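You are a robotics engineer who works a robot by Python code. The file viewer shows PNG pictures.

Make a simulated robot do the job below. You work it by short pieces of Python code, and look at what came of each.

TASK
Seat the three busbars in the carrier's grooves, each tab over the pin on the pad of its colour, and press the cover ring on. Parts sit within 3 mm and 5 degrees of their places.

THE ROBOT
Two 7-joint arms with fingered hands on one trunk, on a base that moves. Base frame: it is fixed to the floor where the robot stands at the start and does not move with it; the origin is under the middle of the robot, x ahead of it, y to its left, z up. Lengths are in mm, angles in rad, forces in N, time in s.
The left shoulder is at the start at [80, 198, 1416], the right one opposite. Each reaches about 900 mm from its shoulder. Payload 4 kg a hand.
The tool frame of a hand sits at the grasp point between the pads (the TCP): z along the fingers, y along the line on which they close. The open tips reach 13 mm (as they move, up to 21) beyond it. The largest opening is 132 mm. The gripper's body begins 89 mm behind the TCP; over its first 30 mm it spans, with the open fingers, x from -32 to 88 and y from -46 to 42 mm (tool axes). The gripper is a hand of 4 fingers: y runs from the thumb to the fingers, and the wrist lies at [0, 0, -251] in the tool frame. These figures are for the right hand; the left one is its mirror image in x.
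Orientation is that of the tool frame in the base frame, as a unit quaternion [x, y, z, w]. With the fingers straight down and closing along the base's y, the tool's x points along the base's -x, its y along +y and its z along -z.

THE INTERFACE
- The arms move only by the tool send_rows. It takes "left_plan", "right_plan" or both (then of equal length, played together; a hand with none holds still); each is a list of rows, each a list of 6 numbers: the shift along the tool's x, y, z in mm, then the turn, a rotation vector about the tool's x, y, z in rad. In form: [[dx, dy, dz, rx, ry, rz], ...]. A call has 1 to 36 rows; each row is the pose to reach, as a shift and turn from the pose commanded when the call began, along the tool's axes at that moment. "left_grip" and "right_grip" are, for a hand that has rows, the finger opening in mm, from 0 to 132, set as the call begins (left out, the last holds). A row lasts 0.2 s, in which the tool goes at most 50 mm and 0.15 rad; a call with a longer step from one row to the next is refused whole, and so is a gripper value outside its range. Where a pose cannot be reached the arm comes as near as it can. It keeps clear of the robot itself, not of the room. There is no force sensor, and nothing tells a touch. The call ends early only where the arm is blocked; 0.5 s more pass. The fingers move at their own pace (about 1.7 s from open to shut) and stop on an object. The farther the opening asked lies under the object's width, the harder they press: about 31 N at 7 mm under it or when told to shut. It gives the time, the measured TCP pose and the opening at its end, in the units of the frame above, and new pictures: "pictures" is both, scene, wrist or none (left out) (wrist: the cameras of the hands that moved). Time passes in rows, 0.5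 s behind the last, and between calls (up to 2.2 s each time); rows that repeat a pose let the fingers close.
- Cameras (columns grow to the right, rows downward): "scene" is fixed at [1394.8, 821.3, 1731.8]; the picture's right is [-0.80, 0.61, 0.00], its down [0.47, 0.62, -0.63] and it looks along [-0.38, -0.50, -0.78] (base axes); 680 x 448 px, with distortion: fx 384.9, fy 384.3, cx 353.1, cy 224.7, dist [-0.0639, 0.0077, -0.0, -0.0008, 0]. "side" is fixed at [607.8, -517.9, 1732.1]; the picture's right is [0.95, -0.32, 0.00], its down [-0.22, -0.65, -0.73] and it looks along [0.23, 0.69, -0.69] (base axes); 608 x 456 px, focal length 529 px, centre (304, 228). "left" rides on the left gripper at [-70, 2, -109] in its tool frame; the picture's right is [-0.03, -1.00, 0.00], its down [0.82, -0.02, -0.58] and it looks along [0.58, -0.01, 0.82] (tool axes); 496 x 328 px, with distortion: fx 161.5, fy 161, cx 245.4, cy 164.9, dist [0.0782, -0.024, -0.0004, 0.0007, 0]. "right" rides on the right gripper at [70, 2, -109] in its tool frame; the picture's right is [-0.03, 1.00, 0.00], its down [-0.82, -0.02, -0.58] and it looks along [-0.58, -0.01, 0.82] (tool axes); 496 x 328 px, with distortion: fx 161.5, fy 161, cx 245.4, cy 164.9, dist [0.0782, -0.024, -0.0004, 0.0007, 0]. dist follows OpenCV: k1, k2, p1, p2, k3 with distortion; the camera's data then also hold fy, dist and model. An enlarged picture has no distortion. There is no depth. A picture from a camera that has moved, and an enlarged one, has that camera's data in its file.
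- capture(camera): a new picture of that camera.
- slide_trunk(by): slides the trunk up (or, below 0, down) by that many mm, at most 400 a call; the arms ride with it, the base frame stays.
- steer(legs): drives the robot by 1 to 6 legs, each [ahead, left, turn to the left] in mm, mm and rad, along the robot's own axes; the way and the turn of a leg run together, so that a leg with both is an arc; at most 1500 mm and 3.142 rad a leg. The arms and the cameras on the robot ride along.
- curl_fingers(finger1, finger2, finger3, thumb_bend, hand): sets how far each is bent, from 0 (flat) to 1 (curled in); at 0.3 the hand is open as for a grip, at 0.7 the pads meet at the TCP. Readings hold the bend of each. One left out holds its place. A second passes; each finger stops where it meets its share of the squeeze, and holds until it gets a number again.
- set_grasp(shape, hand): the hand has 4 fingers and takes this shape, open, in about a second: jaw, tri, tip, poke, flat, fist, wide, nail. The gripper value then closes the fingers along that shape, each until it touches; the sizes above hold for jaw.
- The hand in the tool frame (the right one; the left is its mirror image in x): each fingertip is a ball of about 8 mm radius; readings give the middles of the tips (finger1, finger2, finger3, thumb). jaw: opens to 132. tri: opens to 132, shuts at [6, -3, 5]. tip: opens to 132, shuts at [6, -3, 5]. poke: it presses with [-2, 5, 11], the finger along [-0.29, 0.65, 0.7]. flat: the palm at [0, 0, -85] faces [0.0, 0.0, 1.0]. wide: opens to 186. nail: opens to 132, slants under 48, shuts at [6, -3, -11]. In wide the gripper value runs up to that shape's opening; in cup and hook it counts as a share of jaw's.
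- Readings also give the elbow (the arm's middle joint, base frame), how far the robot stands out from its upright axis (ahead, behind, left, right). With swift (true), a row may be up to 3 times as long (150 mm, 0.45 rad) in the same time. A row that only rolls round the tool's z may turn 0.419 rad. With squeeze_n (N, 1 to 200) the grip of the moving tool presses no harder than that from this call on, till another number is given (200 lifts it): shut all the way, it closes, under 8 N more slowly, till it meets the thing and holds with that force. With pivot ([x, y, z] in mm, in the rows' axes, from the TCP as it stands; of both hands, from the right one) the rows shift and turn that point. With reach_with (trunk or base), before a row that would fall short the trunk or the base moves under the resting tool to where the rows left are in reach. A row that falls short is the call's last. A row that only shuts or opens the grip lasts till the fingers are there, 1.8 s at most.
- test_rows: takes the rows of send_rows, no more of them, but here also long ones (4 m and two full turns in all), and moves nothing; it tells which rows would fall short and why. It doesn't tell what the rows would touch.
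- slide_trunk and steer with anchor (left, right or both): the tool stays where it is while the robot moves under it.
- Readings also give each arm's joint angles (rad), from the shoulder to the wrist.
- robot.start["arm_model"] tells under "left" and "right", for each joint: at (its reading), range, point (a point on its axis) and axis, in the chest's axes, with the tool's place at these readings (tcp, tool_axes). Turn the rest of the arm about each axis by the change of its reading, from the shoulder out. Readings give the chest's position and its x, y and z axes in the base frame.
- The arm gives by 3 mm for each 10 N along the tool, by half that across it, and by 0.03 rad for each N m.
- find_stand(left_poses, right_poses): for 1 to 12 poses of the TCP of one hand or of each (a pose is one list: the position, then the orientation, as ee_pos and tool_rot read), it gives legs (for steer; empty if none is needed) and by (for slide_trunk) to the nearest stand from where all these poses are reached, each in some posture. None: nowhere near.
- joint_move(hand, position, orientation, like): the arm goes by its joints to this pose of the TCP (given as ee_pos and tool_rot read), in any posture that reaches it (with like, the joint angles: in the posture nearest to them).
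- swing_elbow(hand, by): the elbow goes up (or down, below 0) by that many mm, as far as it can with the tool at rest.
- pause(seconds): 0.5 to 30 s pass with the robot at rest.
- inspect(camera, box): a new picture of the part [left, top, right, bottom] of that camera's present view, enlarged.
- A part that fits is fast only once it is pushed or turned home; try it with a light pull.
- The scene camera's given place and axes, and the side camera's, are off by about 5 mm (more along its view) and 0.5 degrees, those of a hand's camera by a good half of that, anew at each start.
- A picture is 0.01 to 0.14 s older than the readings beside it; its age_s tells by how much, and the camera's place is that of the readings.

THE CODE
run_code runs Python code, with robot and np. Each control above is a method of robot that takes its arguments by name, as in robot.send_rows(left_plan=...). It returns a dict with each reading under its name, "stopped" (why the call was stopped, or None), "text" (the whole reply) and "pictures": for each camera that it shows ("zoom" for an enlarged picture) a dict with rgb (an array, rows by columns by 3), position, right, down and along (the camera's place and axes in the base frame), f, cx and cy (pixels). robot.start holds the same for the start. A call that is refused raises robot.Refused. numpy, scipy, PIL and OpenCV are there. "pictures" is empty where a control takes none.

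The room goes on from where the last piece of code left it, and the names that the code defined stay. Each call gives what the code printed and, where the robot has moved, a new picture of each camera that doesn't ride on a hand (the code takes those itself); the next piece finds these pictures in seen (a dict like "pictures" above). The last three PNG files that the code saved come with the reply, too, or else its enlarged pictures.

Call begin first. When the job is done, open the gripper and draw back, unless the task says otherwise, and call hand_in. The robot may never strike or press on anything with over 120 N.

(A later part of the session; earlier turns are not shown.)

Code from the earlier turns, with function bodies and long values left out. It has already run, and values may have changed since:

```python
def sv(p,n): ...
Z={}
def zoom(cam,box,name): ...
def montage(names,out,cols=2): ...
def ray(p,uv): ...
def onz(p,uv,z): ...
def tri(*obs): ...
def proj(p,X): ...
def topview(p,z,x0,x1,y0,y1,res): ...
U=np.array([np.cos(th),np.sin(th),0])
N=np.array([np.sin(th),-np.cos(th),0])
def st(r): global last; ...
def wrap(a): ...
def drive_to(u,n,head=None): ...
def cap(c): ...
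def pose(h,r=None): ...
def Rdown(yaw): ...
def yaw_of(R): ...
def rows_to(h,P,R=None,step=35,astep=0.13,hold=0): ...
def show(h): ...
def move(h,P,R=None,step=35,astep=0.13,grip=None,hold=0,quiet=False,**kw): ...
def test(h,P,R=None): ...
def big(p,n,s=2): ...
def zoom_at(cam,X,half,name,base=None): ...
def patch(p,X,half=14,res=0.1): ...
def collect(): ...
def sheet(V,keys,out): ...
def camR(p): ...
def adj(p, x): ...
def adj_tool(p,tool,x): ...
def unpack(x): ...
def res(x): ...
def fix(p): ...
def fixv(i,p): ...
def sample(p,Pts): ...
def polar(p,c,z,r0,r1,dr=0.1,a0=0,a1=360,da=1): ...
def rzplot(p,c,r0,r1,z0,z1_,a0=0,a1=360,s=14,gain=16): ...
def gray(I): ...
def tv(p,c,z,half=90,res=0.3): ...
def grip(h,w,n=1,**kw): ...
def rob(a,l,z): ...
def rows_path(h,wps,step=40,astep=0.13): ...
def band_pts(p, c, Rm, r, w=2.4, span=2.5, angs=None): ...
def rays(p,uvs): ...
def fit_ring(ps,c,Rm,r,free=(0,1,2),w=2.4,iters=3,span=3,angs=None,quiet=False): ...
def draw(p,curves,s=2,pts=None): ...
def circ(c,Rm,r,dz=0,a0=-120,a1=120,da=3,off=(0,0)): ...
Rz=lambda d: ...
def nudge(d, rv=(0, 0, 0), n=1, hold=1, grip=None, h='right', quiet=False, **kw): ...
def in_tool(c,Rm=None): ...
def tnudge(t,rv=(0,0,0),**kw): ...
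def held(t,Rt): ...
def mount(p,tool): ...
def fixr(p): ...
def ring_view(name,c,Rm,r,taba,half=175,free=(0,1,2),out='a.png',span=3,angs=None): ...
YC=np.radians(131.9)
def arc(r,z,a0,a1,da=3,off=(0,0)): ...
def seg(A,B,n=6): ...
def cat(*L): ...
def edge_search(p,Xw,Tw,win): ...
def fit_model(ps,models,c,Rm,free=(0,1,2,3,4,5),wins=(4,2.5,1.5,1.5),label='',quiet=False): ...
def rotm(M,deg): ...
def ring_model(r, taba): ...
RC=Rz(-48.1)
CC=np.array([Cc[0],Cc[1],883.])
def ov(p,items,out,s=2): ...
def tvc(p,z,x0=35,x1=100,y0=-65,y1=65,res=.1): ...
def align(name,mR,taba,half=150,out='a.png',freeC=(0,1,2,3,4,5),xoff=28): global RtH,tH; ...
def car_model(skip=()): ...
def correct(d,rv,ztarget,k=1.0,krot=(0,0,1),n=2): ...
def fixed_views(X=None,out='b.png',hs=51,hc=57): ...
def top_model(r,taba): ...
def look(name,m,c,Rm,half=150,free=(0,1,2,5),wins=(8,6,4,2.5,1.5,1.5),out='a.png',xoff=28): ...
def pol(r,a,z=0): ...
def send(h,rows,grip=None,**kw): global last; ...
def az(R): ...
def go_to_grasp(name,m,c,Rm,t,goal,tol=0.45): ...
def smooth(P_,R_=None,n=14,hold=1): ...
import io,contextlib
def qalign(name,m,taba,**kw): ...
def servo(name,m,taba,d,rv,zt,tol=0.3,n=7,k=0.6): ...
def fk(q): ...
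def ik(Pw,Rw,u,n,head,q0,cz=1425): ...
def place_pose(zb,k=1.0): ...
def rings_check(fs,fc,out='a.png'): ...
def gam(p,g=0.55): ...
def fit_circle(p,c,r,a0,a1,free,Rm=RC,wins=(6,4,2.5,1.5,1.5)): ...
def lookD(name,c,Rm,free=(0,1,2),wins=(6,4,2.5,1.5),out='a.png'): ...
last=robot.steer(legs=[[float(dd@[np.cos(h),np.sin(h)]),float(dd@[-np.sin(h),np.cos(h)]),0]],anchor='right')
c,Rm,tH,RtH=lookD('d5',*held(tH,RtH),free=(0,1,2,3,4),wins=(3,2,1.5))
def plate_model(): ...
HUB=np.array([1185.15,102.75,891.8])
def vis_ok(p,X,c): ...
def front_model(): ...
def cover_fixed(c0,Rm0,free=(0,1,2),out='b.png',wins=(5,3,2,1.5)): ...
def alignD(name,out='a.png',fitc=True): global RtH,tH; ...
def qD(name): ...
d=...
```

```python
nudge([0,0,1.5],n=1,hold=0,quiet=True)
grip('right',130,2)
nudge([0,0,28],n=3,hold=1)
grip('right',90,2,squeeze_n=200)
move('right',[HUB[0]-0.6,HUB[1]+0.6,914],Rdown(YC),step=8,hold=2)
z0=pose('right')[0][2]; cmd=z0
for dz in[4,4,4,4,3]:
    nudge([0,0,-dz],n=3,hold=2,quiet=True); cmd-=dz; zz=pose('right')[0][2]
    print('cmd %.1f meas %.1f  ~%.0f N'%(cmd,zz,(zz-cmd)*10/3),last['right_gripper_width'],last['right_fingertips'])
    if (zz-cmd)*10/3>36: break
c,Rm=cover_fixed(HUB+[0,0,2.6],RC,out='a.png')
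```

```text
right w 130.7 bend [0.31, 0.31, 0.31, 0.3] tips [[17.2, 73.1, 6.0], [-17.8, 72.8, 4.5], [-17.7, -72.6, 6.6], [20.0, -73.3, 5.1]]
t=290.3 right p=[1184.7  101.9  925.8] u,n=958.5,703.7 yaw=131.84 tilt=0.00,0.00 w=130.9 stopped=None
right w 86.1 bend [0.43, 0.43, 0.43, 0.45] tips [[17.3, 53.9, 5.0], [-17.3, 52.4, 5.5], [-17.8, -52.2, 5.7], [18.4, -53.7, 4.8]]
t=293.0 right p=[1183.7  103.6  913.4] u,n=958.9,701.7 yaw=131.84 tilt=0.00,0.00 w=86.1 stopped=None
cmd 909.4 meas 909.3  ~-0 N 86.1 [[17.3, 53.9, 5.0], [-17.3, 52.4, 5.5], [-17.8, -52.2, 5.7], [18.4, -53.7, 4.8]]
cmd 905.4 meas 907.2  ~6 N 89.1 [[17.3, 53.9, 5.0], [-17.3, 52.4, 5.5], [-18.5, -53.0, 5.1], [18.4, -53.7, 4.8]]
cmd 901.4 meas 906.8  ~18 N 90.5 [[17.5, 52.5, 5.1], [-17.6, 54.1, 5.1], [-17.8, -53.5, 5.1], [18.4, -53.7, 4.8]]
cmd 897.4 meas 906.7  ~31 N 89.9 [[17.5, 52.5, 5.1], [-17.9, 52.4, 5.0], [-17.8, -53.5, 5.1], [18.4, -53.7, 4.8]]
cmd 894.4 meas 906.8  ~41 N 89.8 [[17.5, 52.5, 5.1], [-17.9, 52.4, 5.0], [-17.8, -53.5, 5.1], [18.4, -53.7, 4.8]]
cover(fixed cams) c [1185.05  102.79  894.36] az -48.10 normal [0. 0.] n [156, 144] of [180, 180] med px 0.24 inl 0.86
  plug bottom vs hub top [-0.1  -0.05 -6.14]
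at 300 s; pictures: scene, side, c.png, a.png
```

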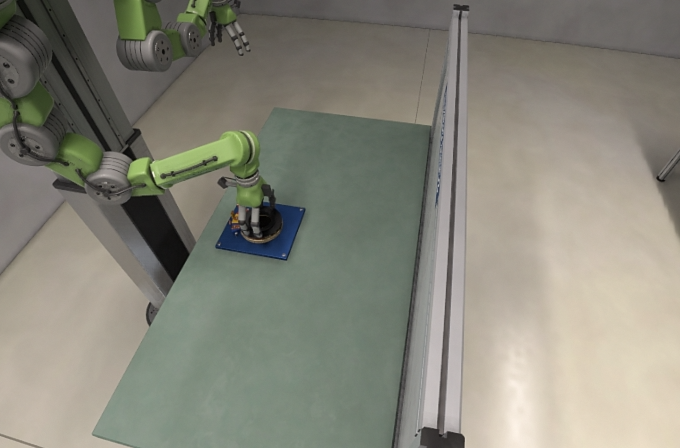

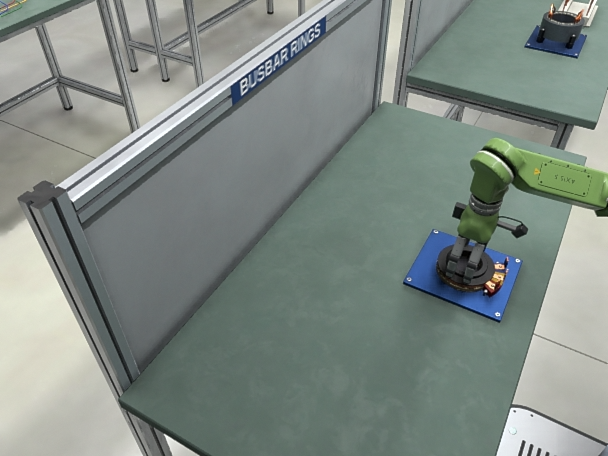

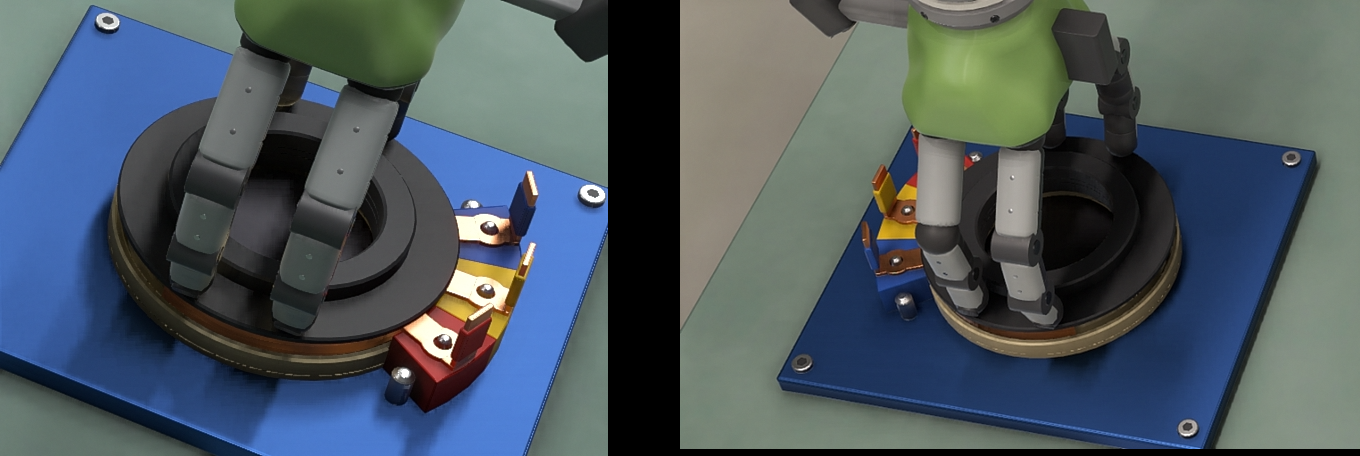

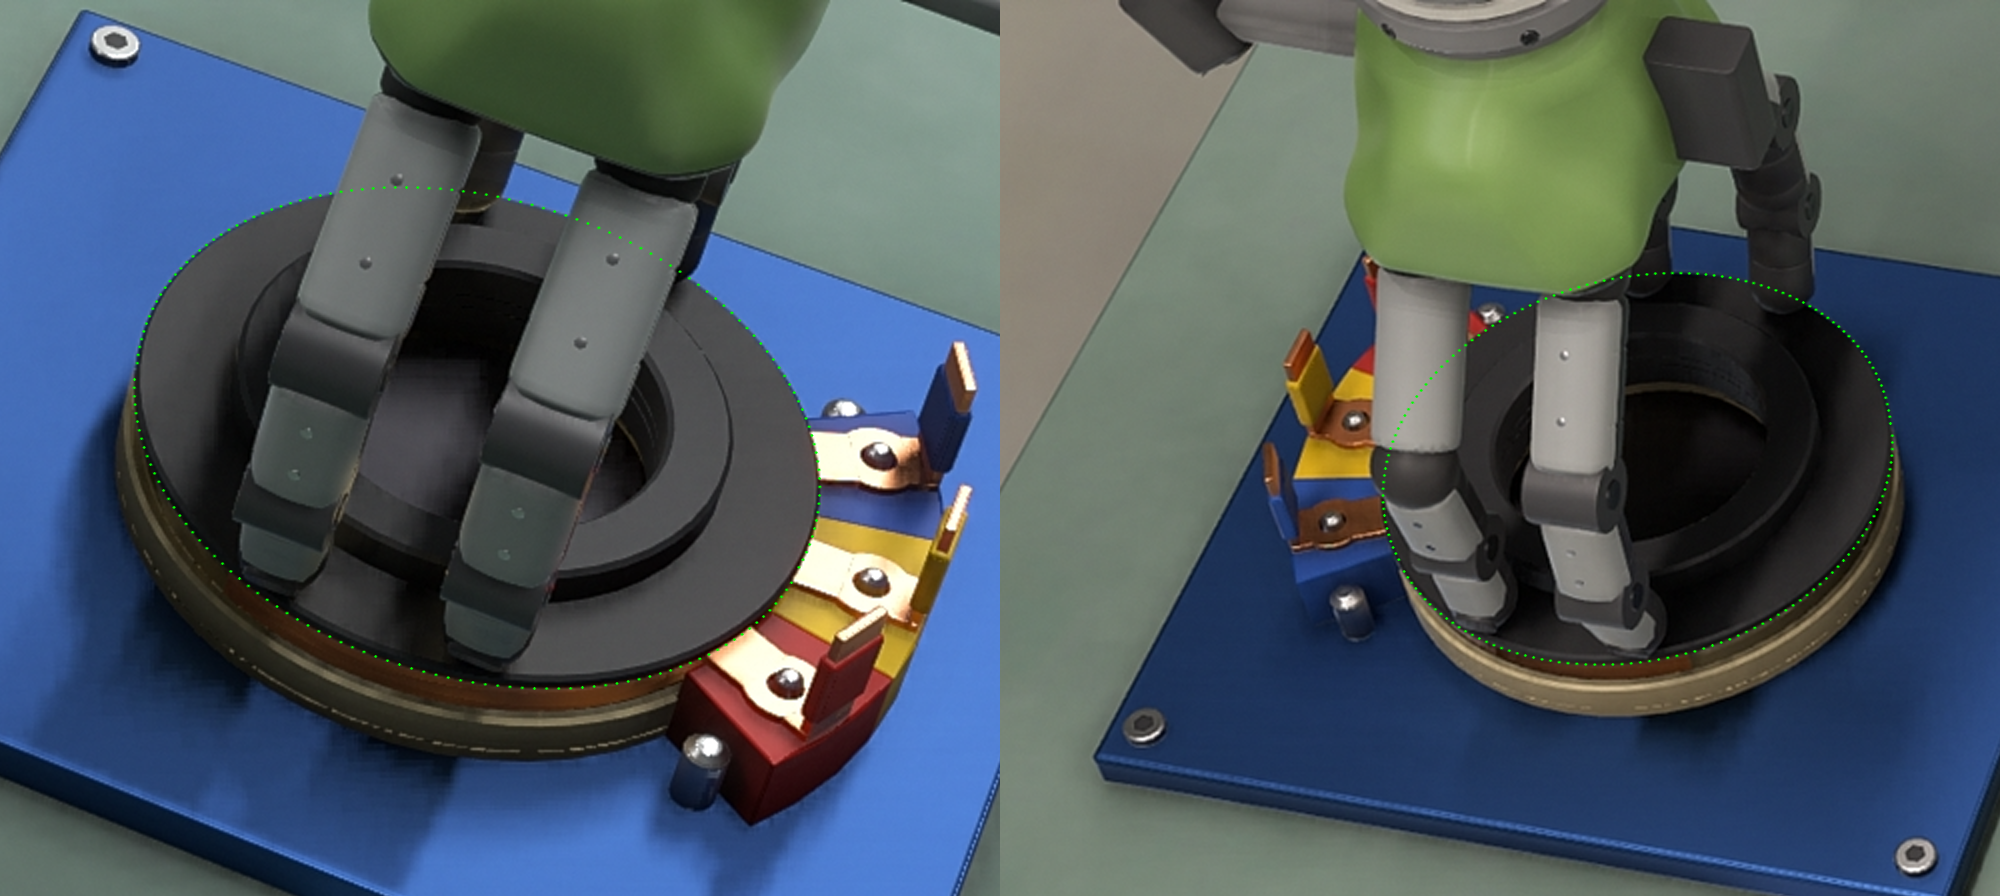

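```python
nudge([0,0,24],n=5,hold=1)
grip('right',130,2)
move('right',[HUB[0]-0.6,HUB[1]+0.6,900],Rdown(YC),step=7,hold=2)
c,Rm,t,Rt=lookD('p1',HUB+[0,0,2.6],RC,out=None)
tnudge((t-np.array([1,-1,4.6]))*[.7,.7,1],n=1,hold=2)
c,Rm,t,Rt=lookD('p1',HUB+[0,0,2.6],RC,out=None)
grip('right',104,squeeze_n=8); grip('right',None,2)
c,Rm,tH,RtH=lookD('p1',c,RC,out=None)
base_fs,base_fc=fixed_views(out='c.png')
def carrier_z(fs,fc):
    # outer wall's top edge on the near side, and the tabs' holes
    ms=[]
    for p in(fs,fc):
        v=RC.inv().apply(np.array(p['position'])-CC); a0=np.degrees(np.arctan2(v[1],v[0]))
        ms.append(cat(arc(60.6,-1,a0-50,a0+50,3),*[rotm(arc(3.2,8.4,0,330,30,(72.4,0)),a) for a in(-25,0,25)]))
    return fit_model([fs,fc],ms,HUB-[0,0,8.8],RC,free=(0,1,2),wins=(4,3,2,1.5),label='carrier')
carrier_z(base_fs,base_fc)
for i in range(3):
    nudge([0,0,1.0],n=2,hold=2,quiet=True); d=qD('p2'); carrier_z(fix(Z['fs']),fix(Z['fc']))
    if d[2]>-5: break
```

```text
t=300.9 right p=[1183.3  103.7  918.5] u,n=958.6,701.4 yaw=131.95 tilt=0.10,-0.05 w=89.9 stopped=None
right w 129.3 bend [0.31, 0.31, 0.31, 0.31] tips [[18.1, 72.8, 4.9], [-17.6, 72.5, 4.8], [-17.7, -73.6, 4.7], [19.0, -72.9, 4.8]]
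t=303.5 right p=[1183.6  104.2  900.1] u,n=959.2,701.2 yaw=131.84 tilt=-0.16,0.20 w=129.3 stopped=None
p1 c [1183.76  103.36  892.71] az -48.10 normal [0. 0.] n [160] of [170] med px 0.26 inl 0.83
  in tool [0.77 0.44 7.39] tilt [0.26 0.01]
t=304.5 right p=[1183.6  104.4  897.5] u,n=959.3,701.1 yaw=131.84 tilt=-0.16,0.20 w=129.3 stopped=None
p1 c [1184.93  103.35  892.76] az -48.10 normal [0. 0.] n [156] of [170] med px 0.32 inl 0.86
  in tool [ 1.69 -0.29  4.74] tilt [0.26 0.01]
right w 116.2 bend [0.36, 0.36, 0.36, 0.36] tips [[18.3, 63.7, 6.3], [-17.7, 63.9, 6.9], [-17.9, -62.5, 6.6], [19.2, -64.2, 6.2]]
right w 116.0 bend [0.36, 0.36, 0.36, 0.36] tips [[18.3, 63.7, 6.3], [-17.7, 63.9, 6.9], [-17.9, -62.5, 6.6], [19.2, -64.2, 6.2]]
p1 c [1184.93  103.49  892.92] az -48.10 normal [0. 0.] n [159] of [170] med px 0.27 inl 0.83
  in tool [ 1.72 -0.52  4.88] tilt [0.3  0.12]
carrier c [1184.97  102.76  883.42] az -48.10 normal [0. 0.] n [60, 49] of [70, 70] med px 0.26 inl 0.79
hand [ 0.28  0.75 -7.7 ] fixed [-0.11  0.16 -6.13] in tool [ 1.71 -0.36  5.4 ] normal [ 0.04 -0.3 ] w 116.0 tcp z 897.7
carrier c [1185.06  102.75  883.41] az -48.10 normal [0. 0.] n [64, 51] of [70, 70] med px 0.25 inl 0.70
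hand [ 0.28  0.96 -7.67] fixed [-0.09  0.2  -6.18] in tool [ 1.75 -0.37  5.54] normal [ 0.16 -0.31] w 116.0 tcp z 897.8
carrier c [1185.14  102.77  883.39] az -48.10 normal [0. 0.] n [63, 52] of [70, 70] med px 0.24 inl 0.73
hand [ 0.26  0.91 -7.26] fixed [-0.02  0.36 -5.52] in tool [ 1.82 -0.44  5.77] normal [ 0.33 -0.53] w 116.0 tcp z 899.4
carrier c [1185.45  102.65  883.94] az -48.10 normal [0. 0.] n [58, 50] of [70, 70] med px 0.20 inl 0.80
at 309 s; pictures: scene, side, a.png, c.png, b.png
```

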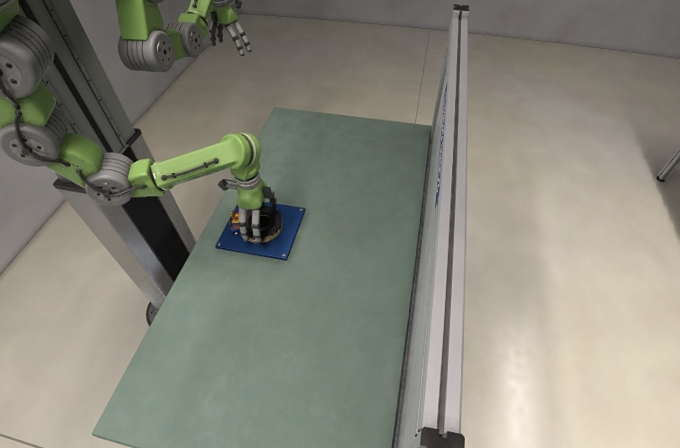

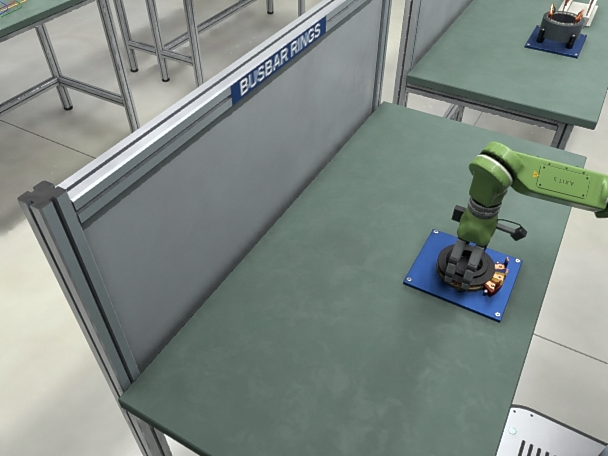

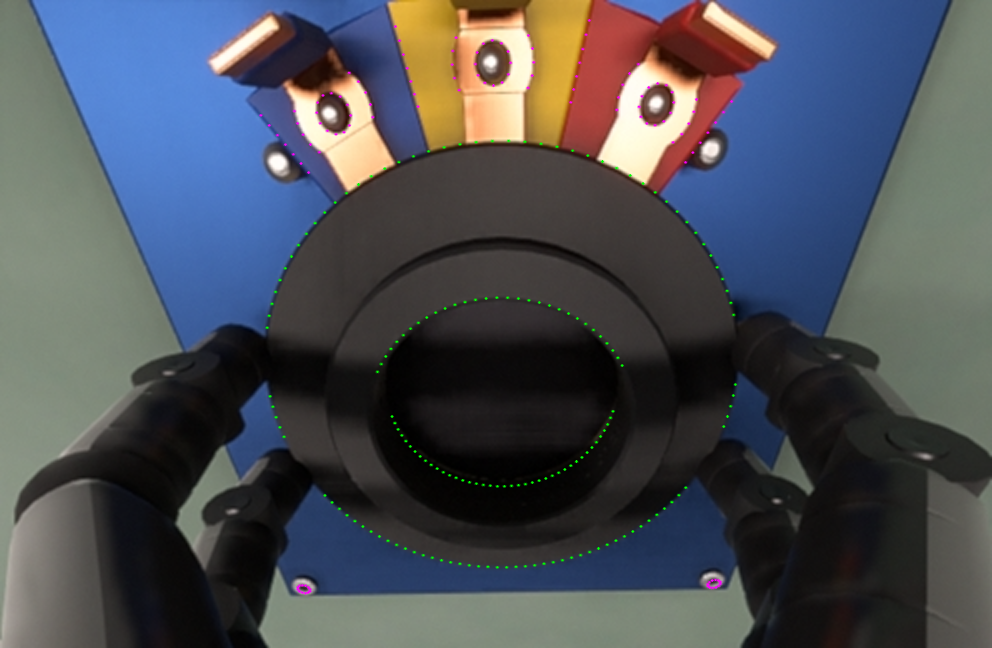

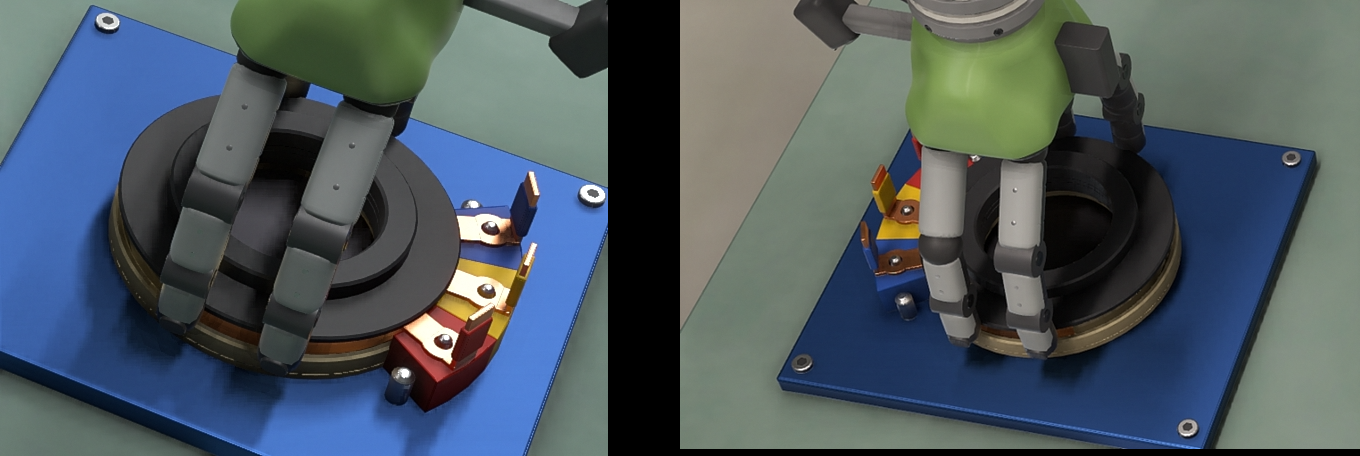

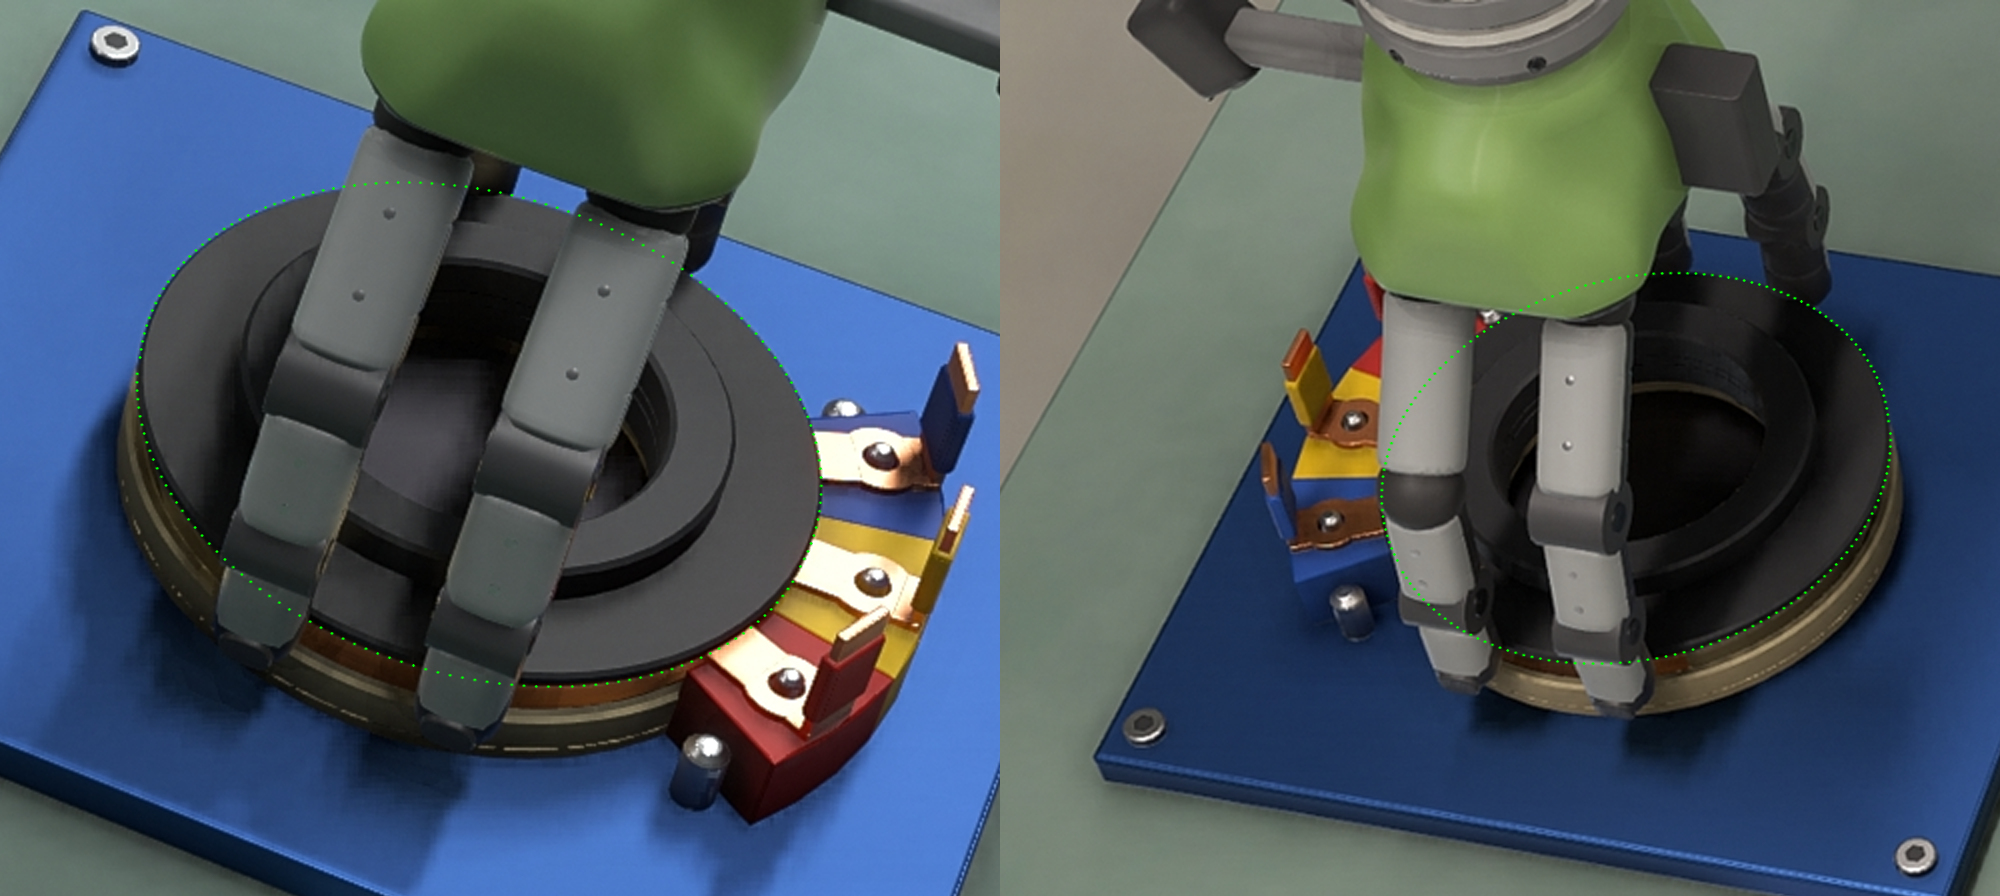

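```python
nudge([0,0,-3.2],n=4,hold=2,quiet=True)
grip('right',130,2)
nudge([0,0,28],n=3,hold=1)
grip('right',90,2,squeeze_n=200)
move('right',[HUB[0]-0.6,HUB[1]+0.6,912],Rdown(YC),step=8,hold=2)
cmd=pose('right')[0][2]; dz=cmd-897
nudge([0,0,-dz],n=10,hold=3); print('~N',(pose('right')[0][2]-897)*10/3)
nudge([0,0,40],n=6,hold=1)
p,R=pose('right'); move('right',[p[0],p[1],1020],Rdown(YC),grip=132)
move('right',CC+330*U-60*N+[0,0,170],Rdown(YC))
c,Rm=cover_fixed(HUB+[0,0,2.6],RC,free=(0,1,2,3,4),out='a.png'); fs,fc=fix(Z['fs']),fix(Z['fc']); carrier_z(fs,fc)
```

```text
right w 130.2 bend [0.31, 0.31, 0.31, 0.3] tips [[18.0, 73.0, 4.4], [-18.2, 71.3, 4.9], [-17.8, -71.5, 4.7], [18.8, -73.6, 5.8]]
t=312.5 right p=[1184.5  103.2  924.5] u,n=959.2,702.6 yaw=131.95 tilt=-0.27,0.24 w=130.5 stopped=None
right w 88.0 bend [0.43, 0.43, 0.43, 0.44] tips [[17.3, 53.0, 6.2], [-18.1, 52.6, 5.4], [-18.1, -53.2, 6.3], [19.7, -53.2, 5.9]]
t=315.3 right p=[1184.7  104.4  913.6] u,n=960.2,701.8 yaw=131.95 tilt=-0.07,0.41 w=88.0 stopped=None
t=318.2 right p=[1182.9  103.   906.5] u,n=957.9,701.7 yaw=131.84 tilt=-0.48,0.34 w=89.2 stopped=None
~N 31.666666666666668
t=319.8 right p=[1182.7  104.5  938. ] u,n=958.7,700.4 yaw=132.10 tilt=0.00,0.00 w=91.7 stopped=None
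t=320.8 right p=[1183.9  103.8 1017.8] u,n=959.2,701.7 yaw=131.95 tilt=0.00,0.00 w=131.7 stopped=None
t=323.7 right p=[1395.3  364.4 1054. ] u,n=1289.9,644.9 yaw=132.10 tilt=0.10,-0.05 w=131.7 stopped=None
cover(fixed cams) c [1185.25  102.93  894.46] az -48.10 normal [-0.09  0.18] n [180, 179] of [180, 180] med px 0.13 inl 0.85
  plug bottom vs hub top [-0.03  0.18 -6.04]
carrier c [1185.29  102.92  883.31] az -48.10 normal [0. 0.] n [69, 67] of [70, 70] med px 0.25 inl 0.77
at 324 s; pictures: scene, side, c.png, a.png
```

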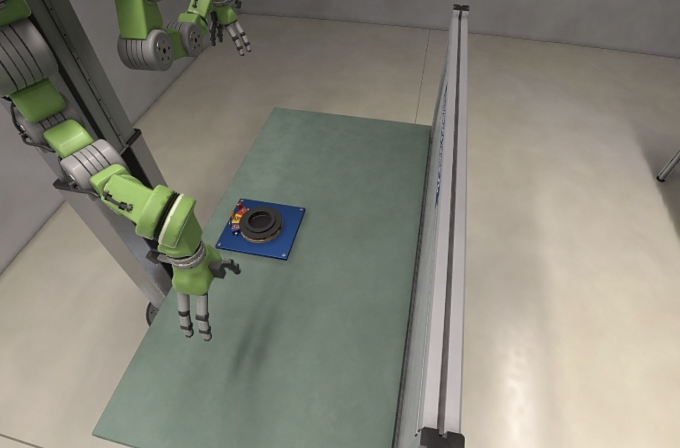

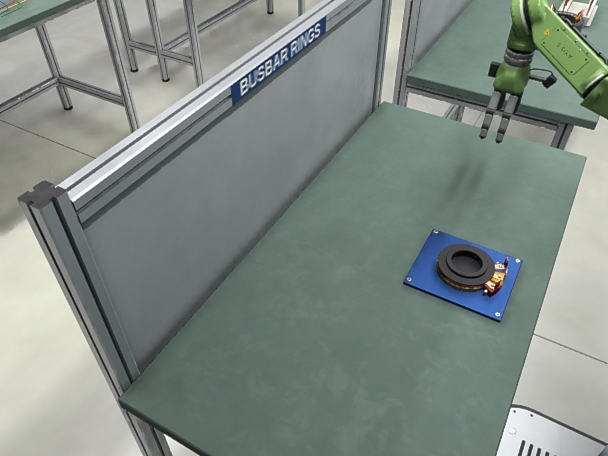

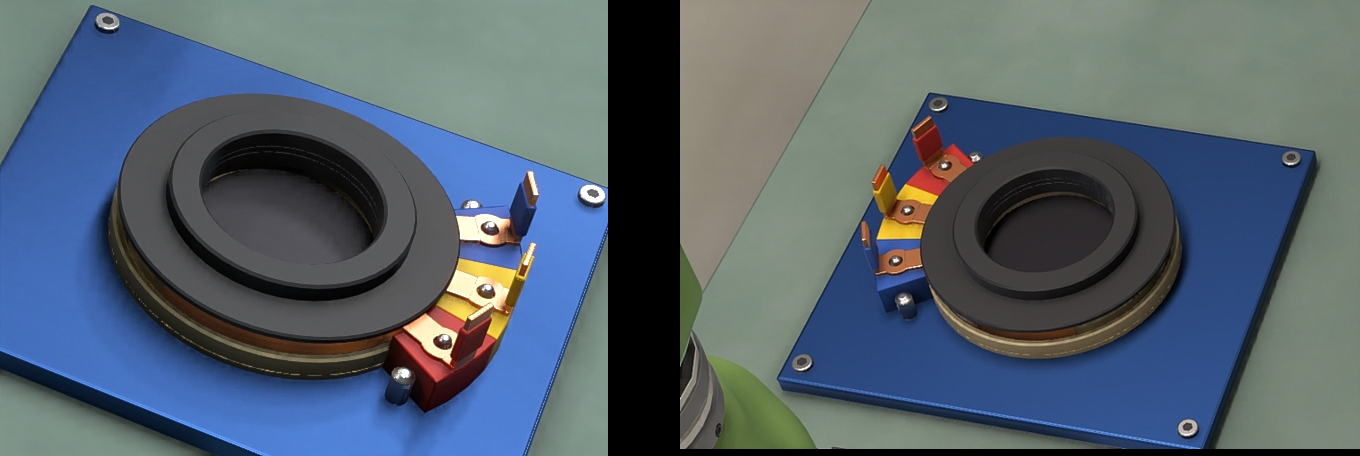

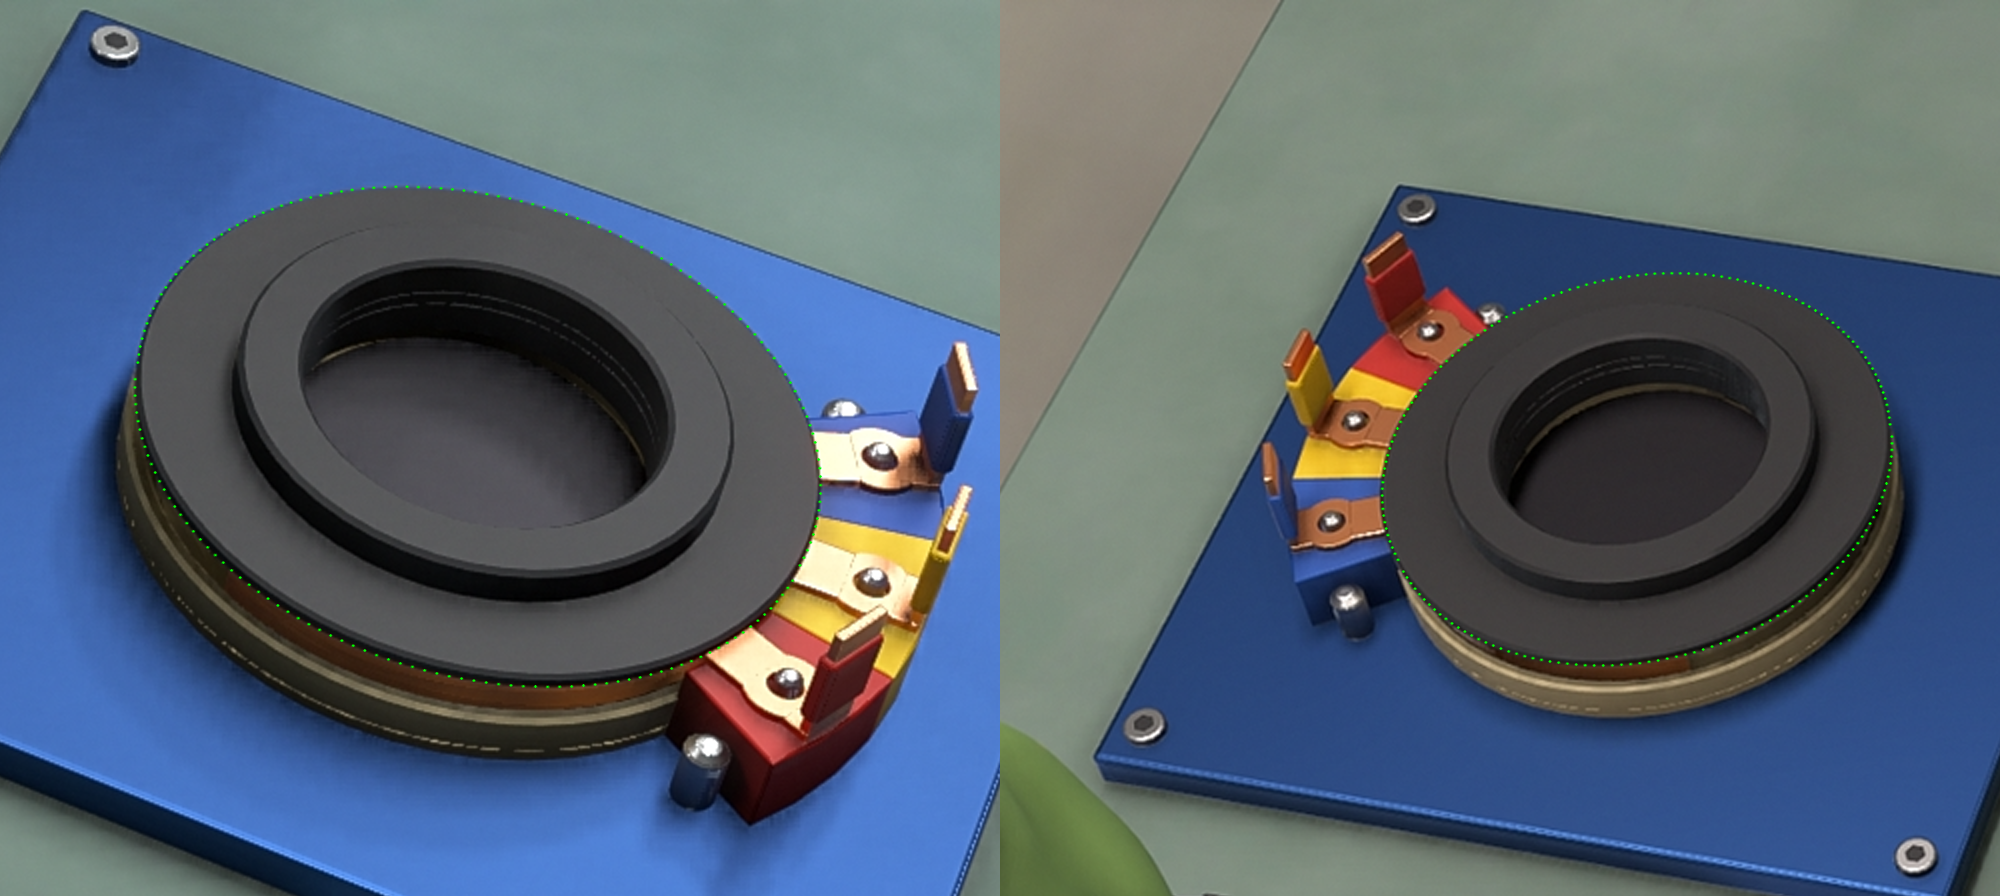

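Request:
hand_in()

```text
Handed in.
```

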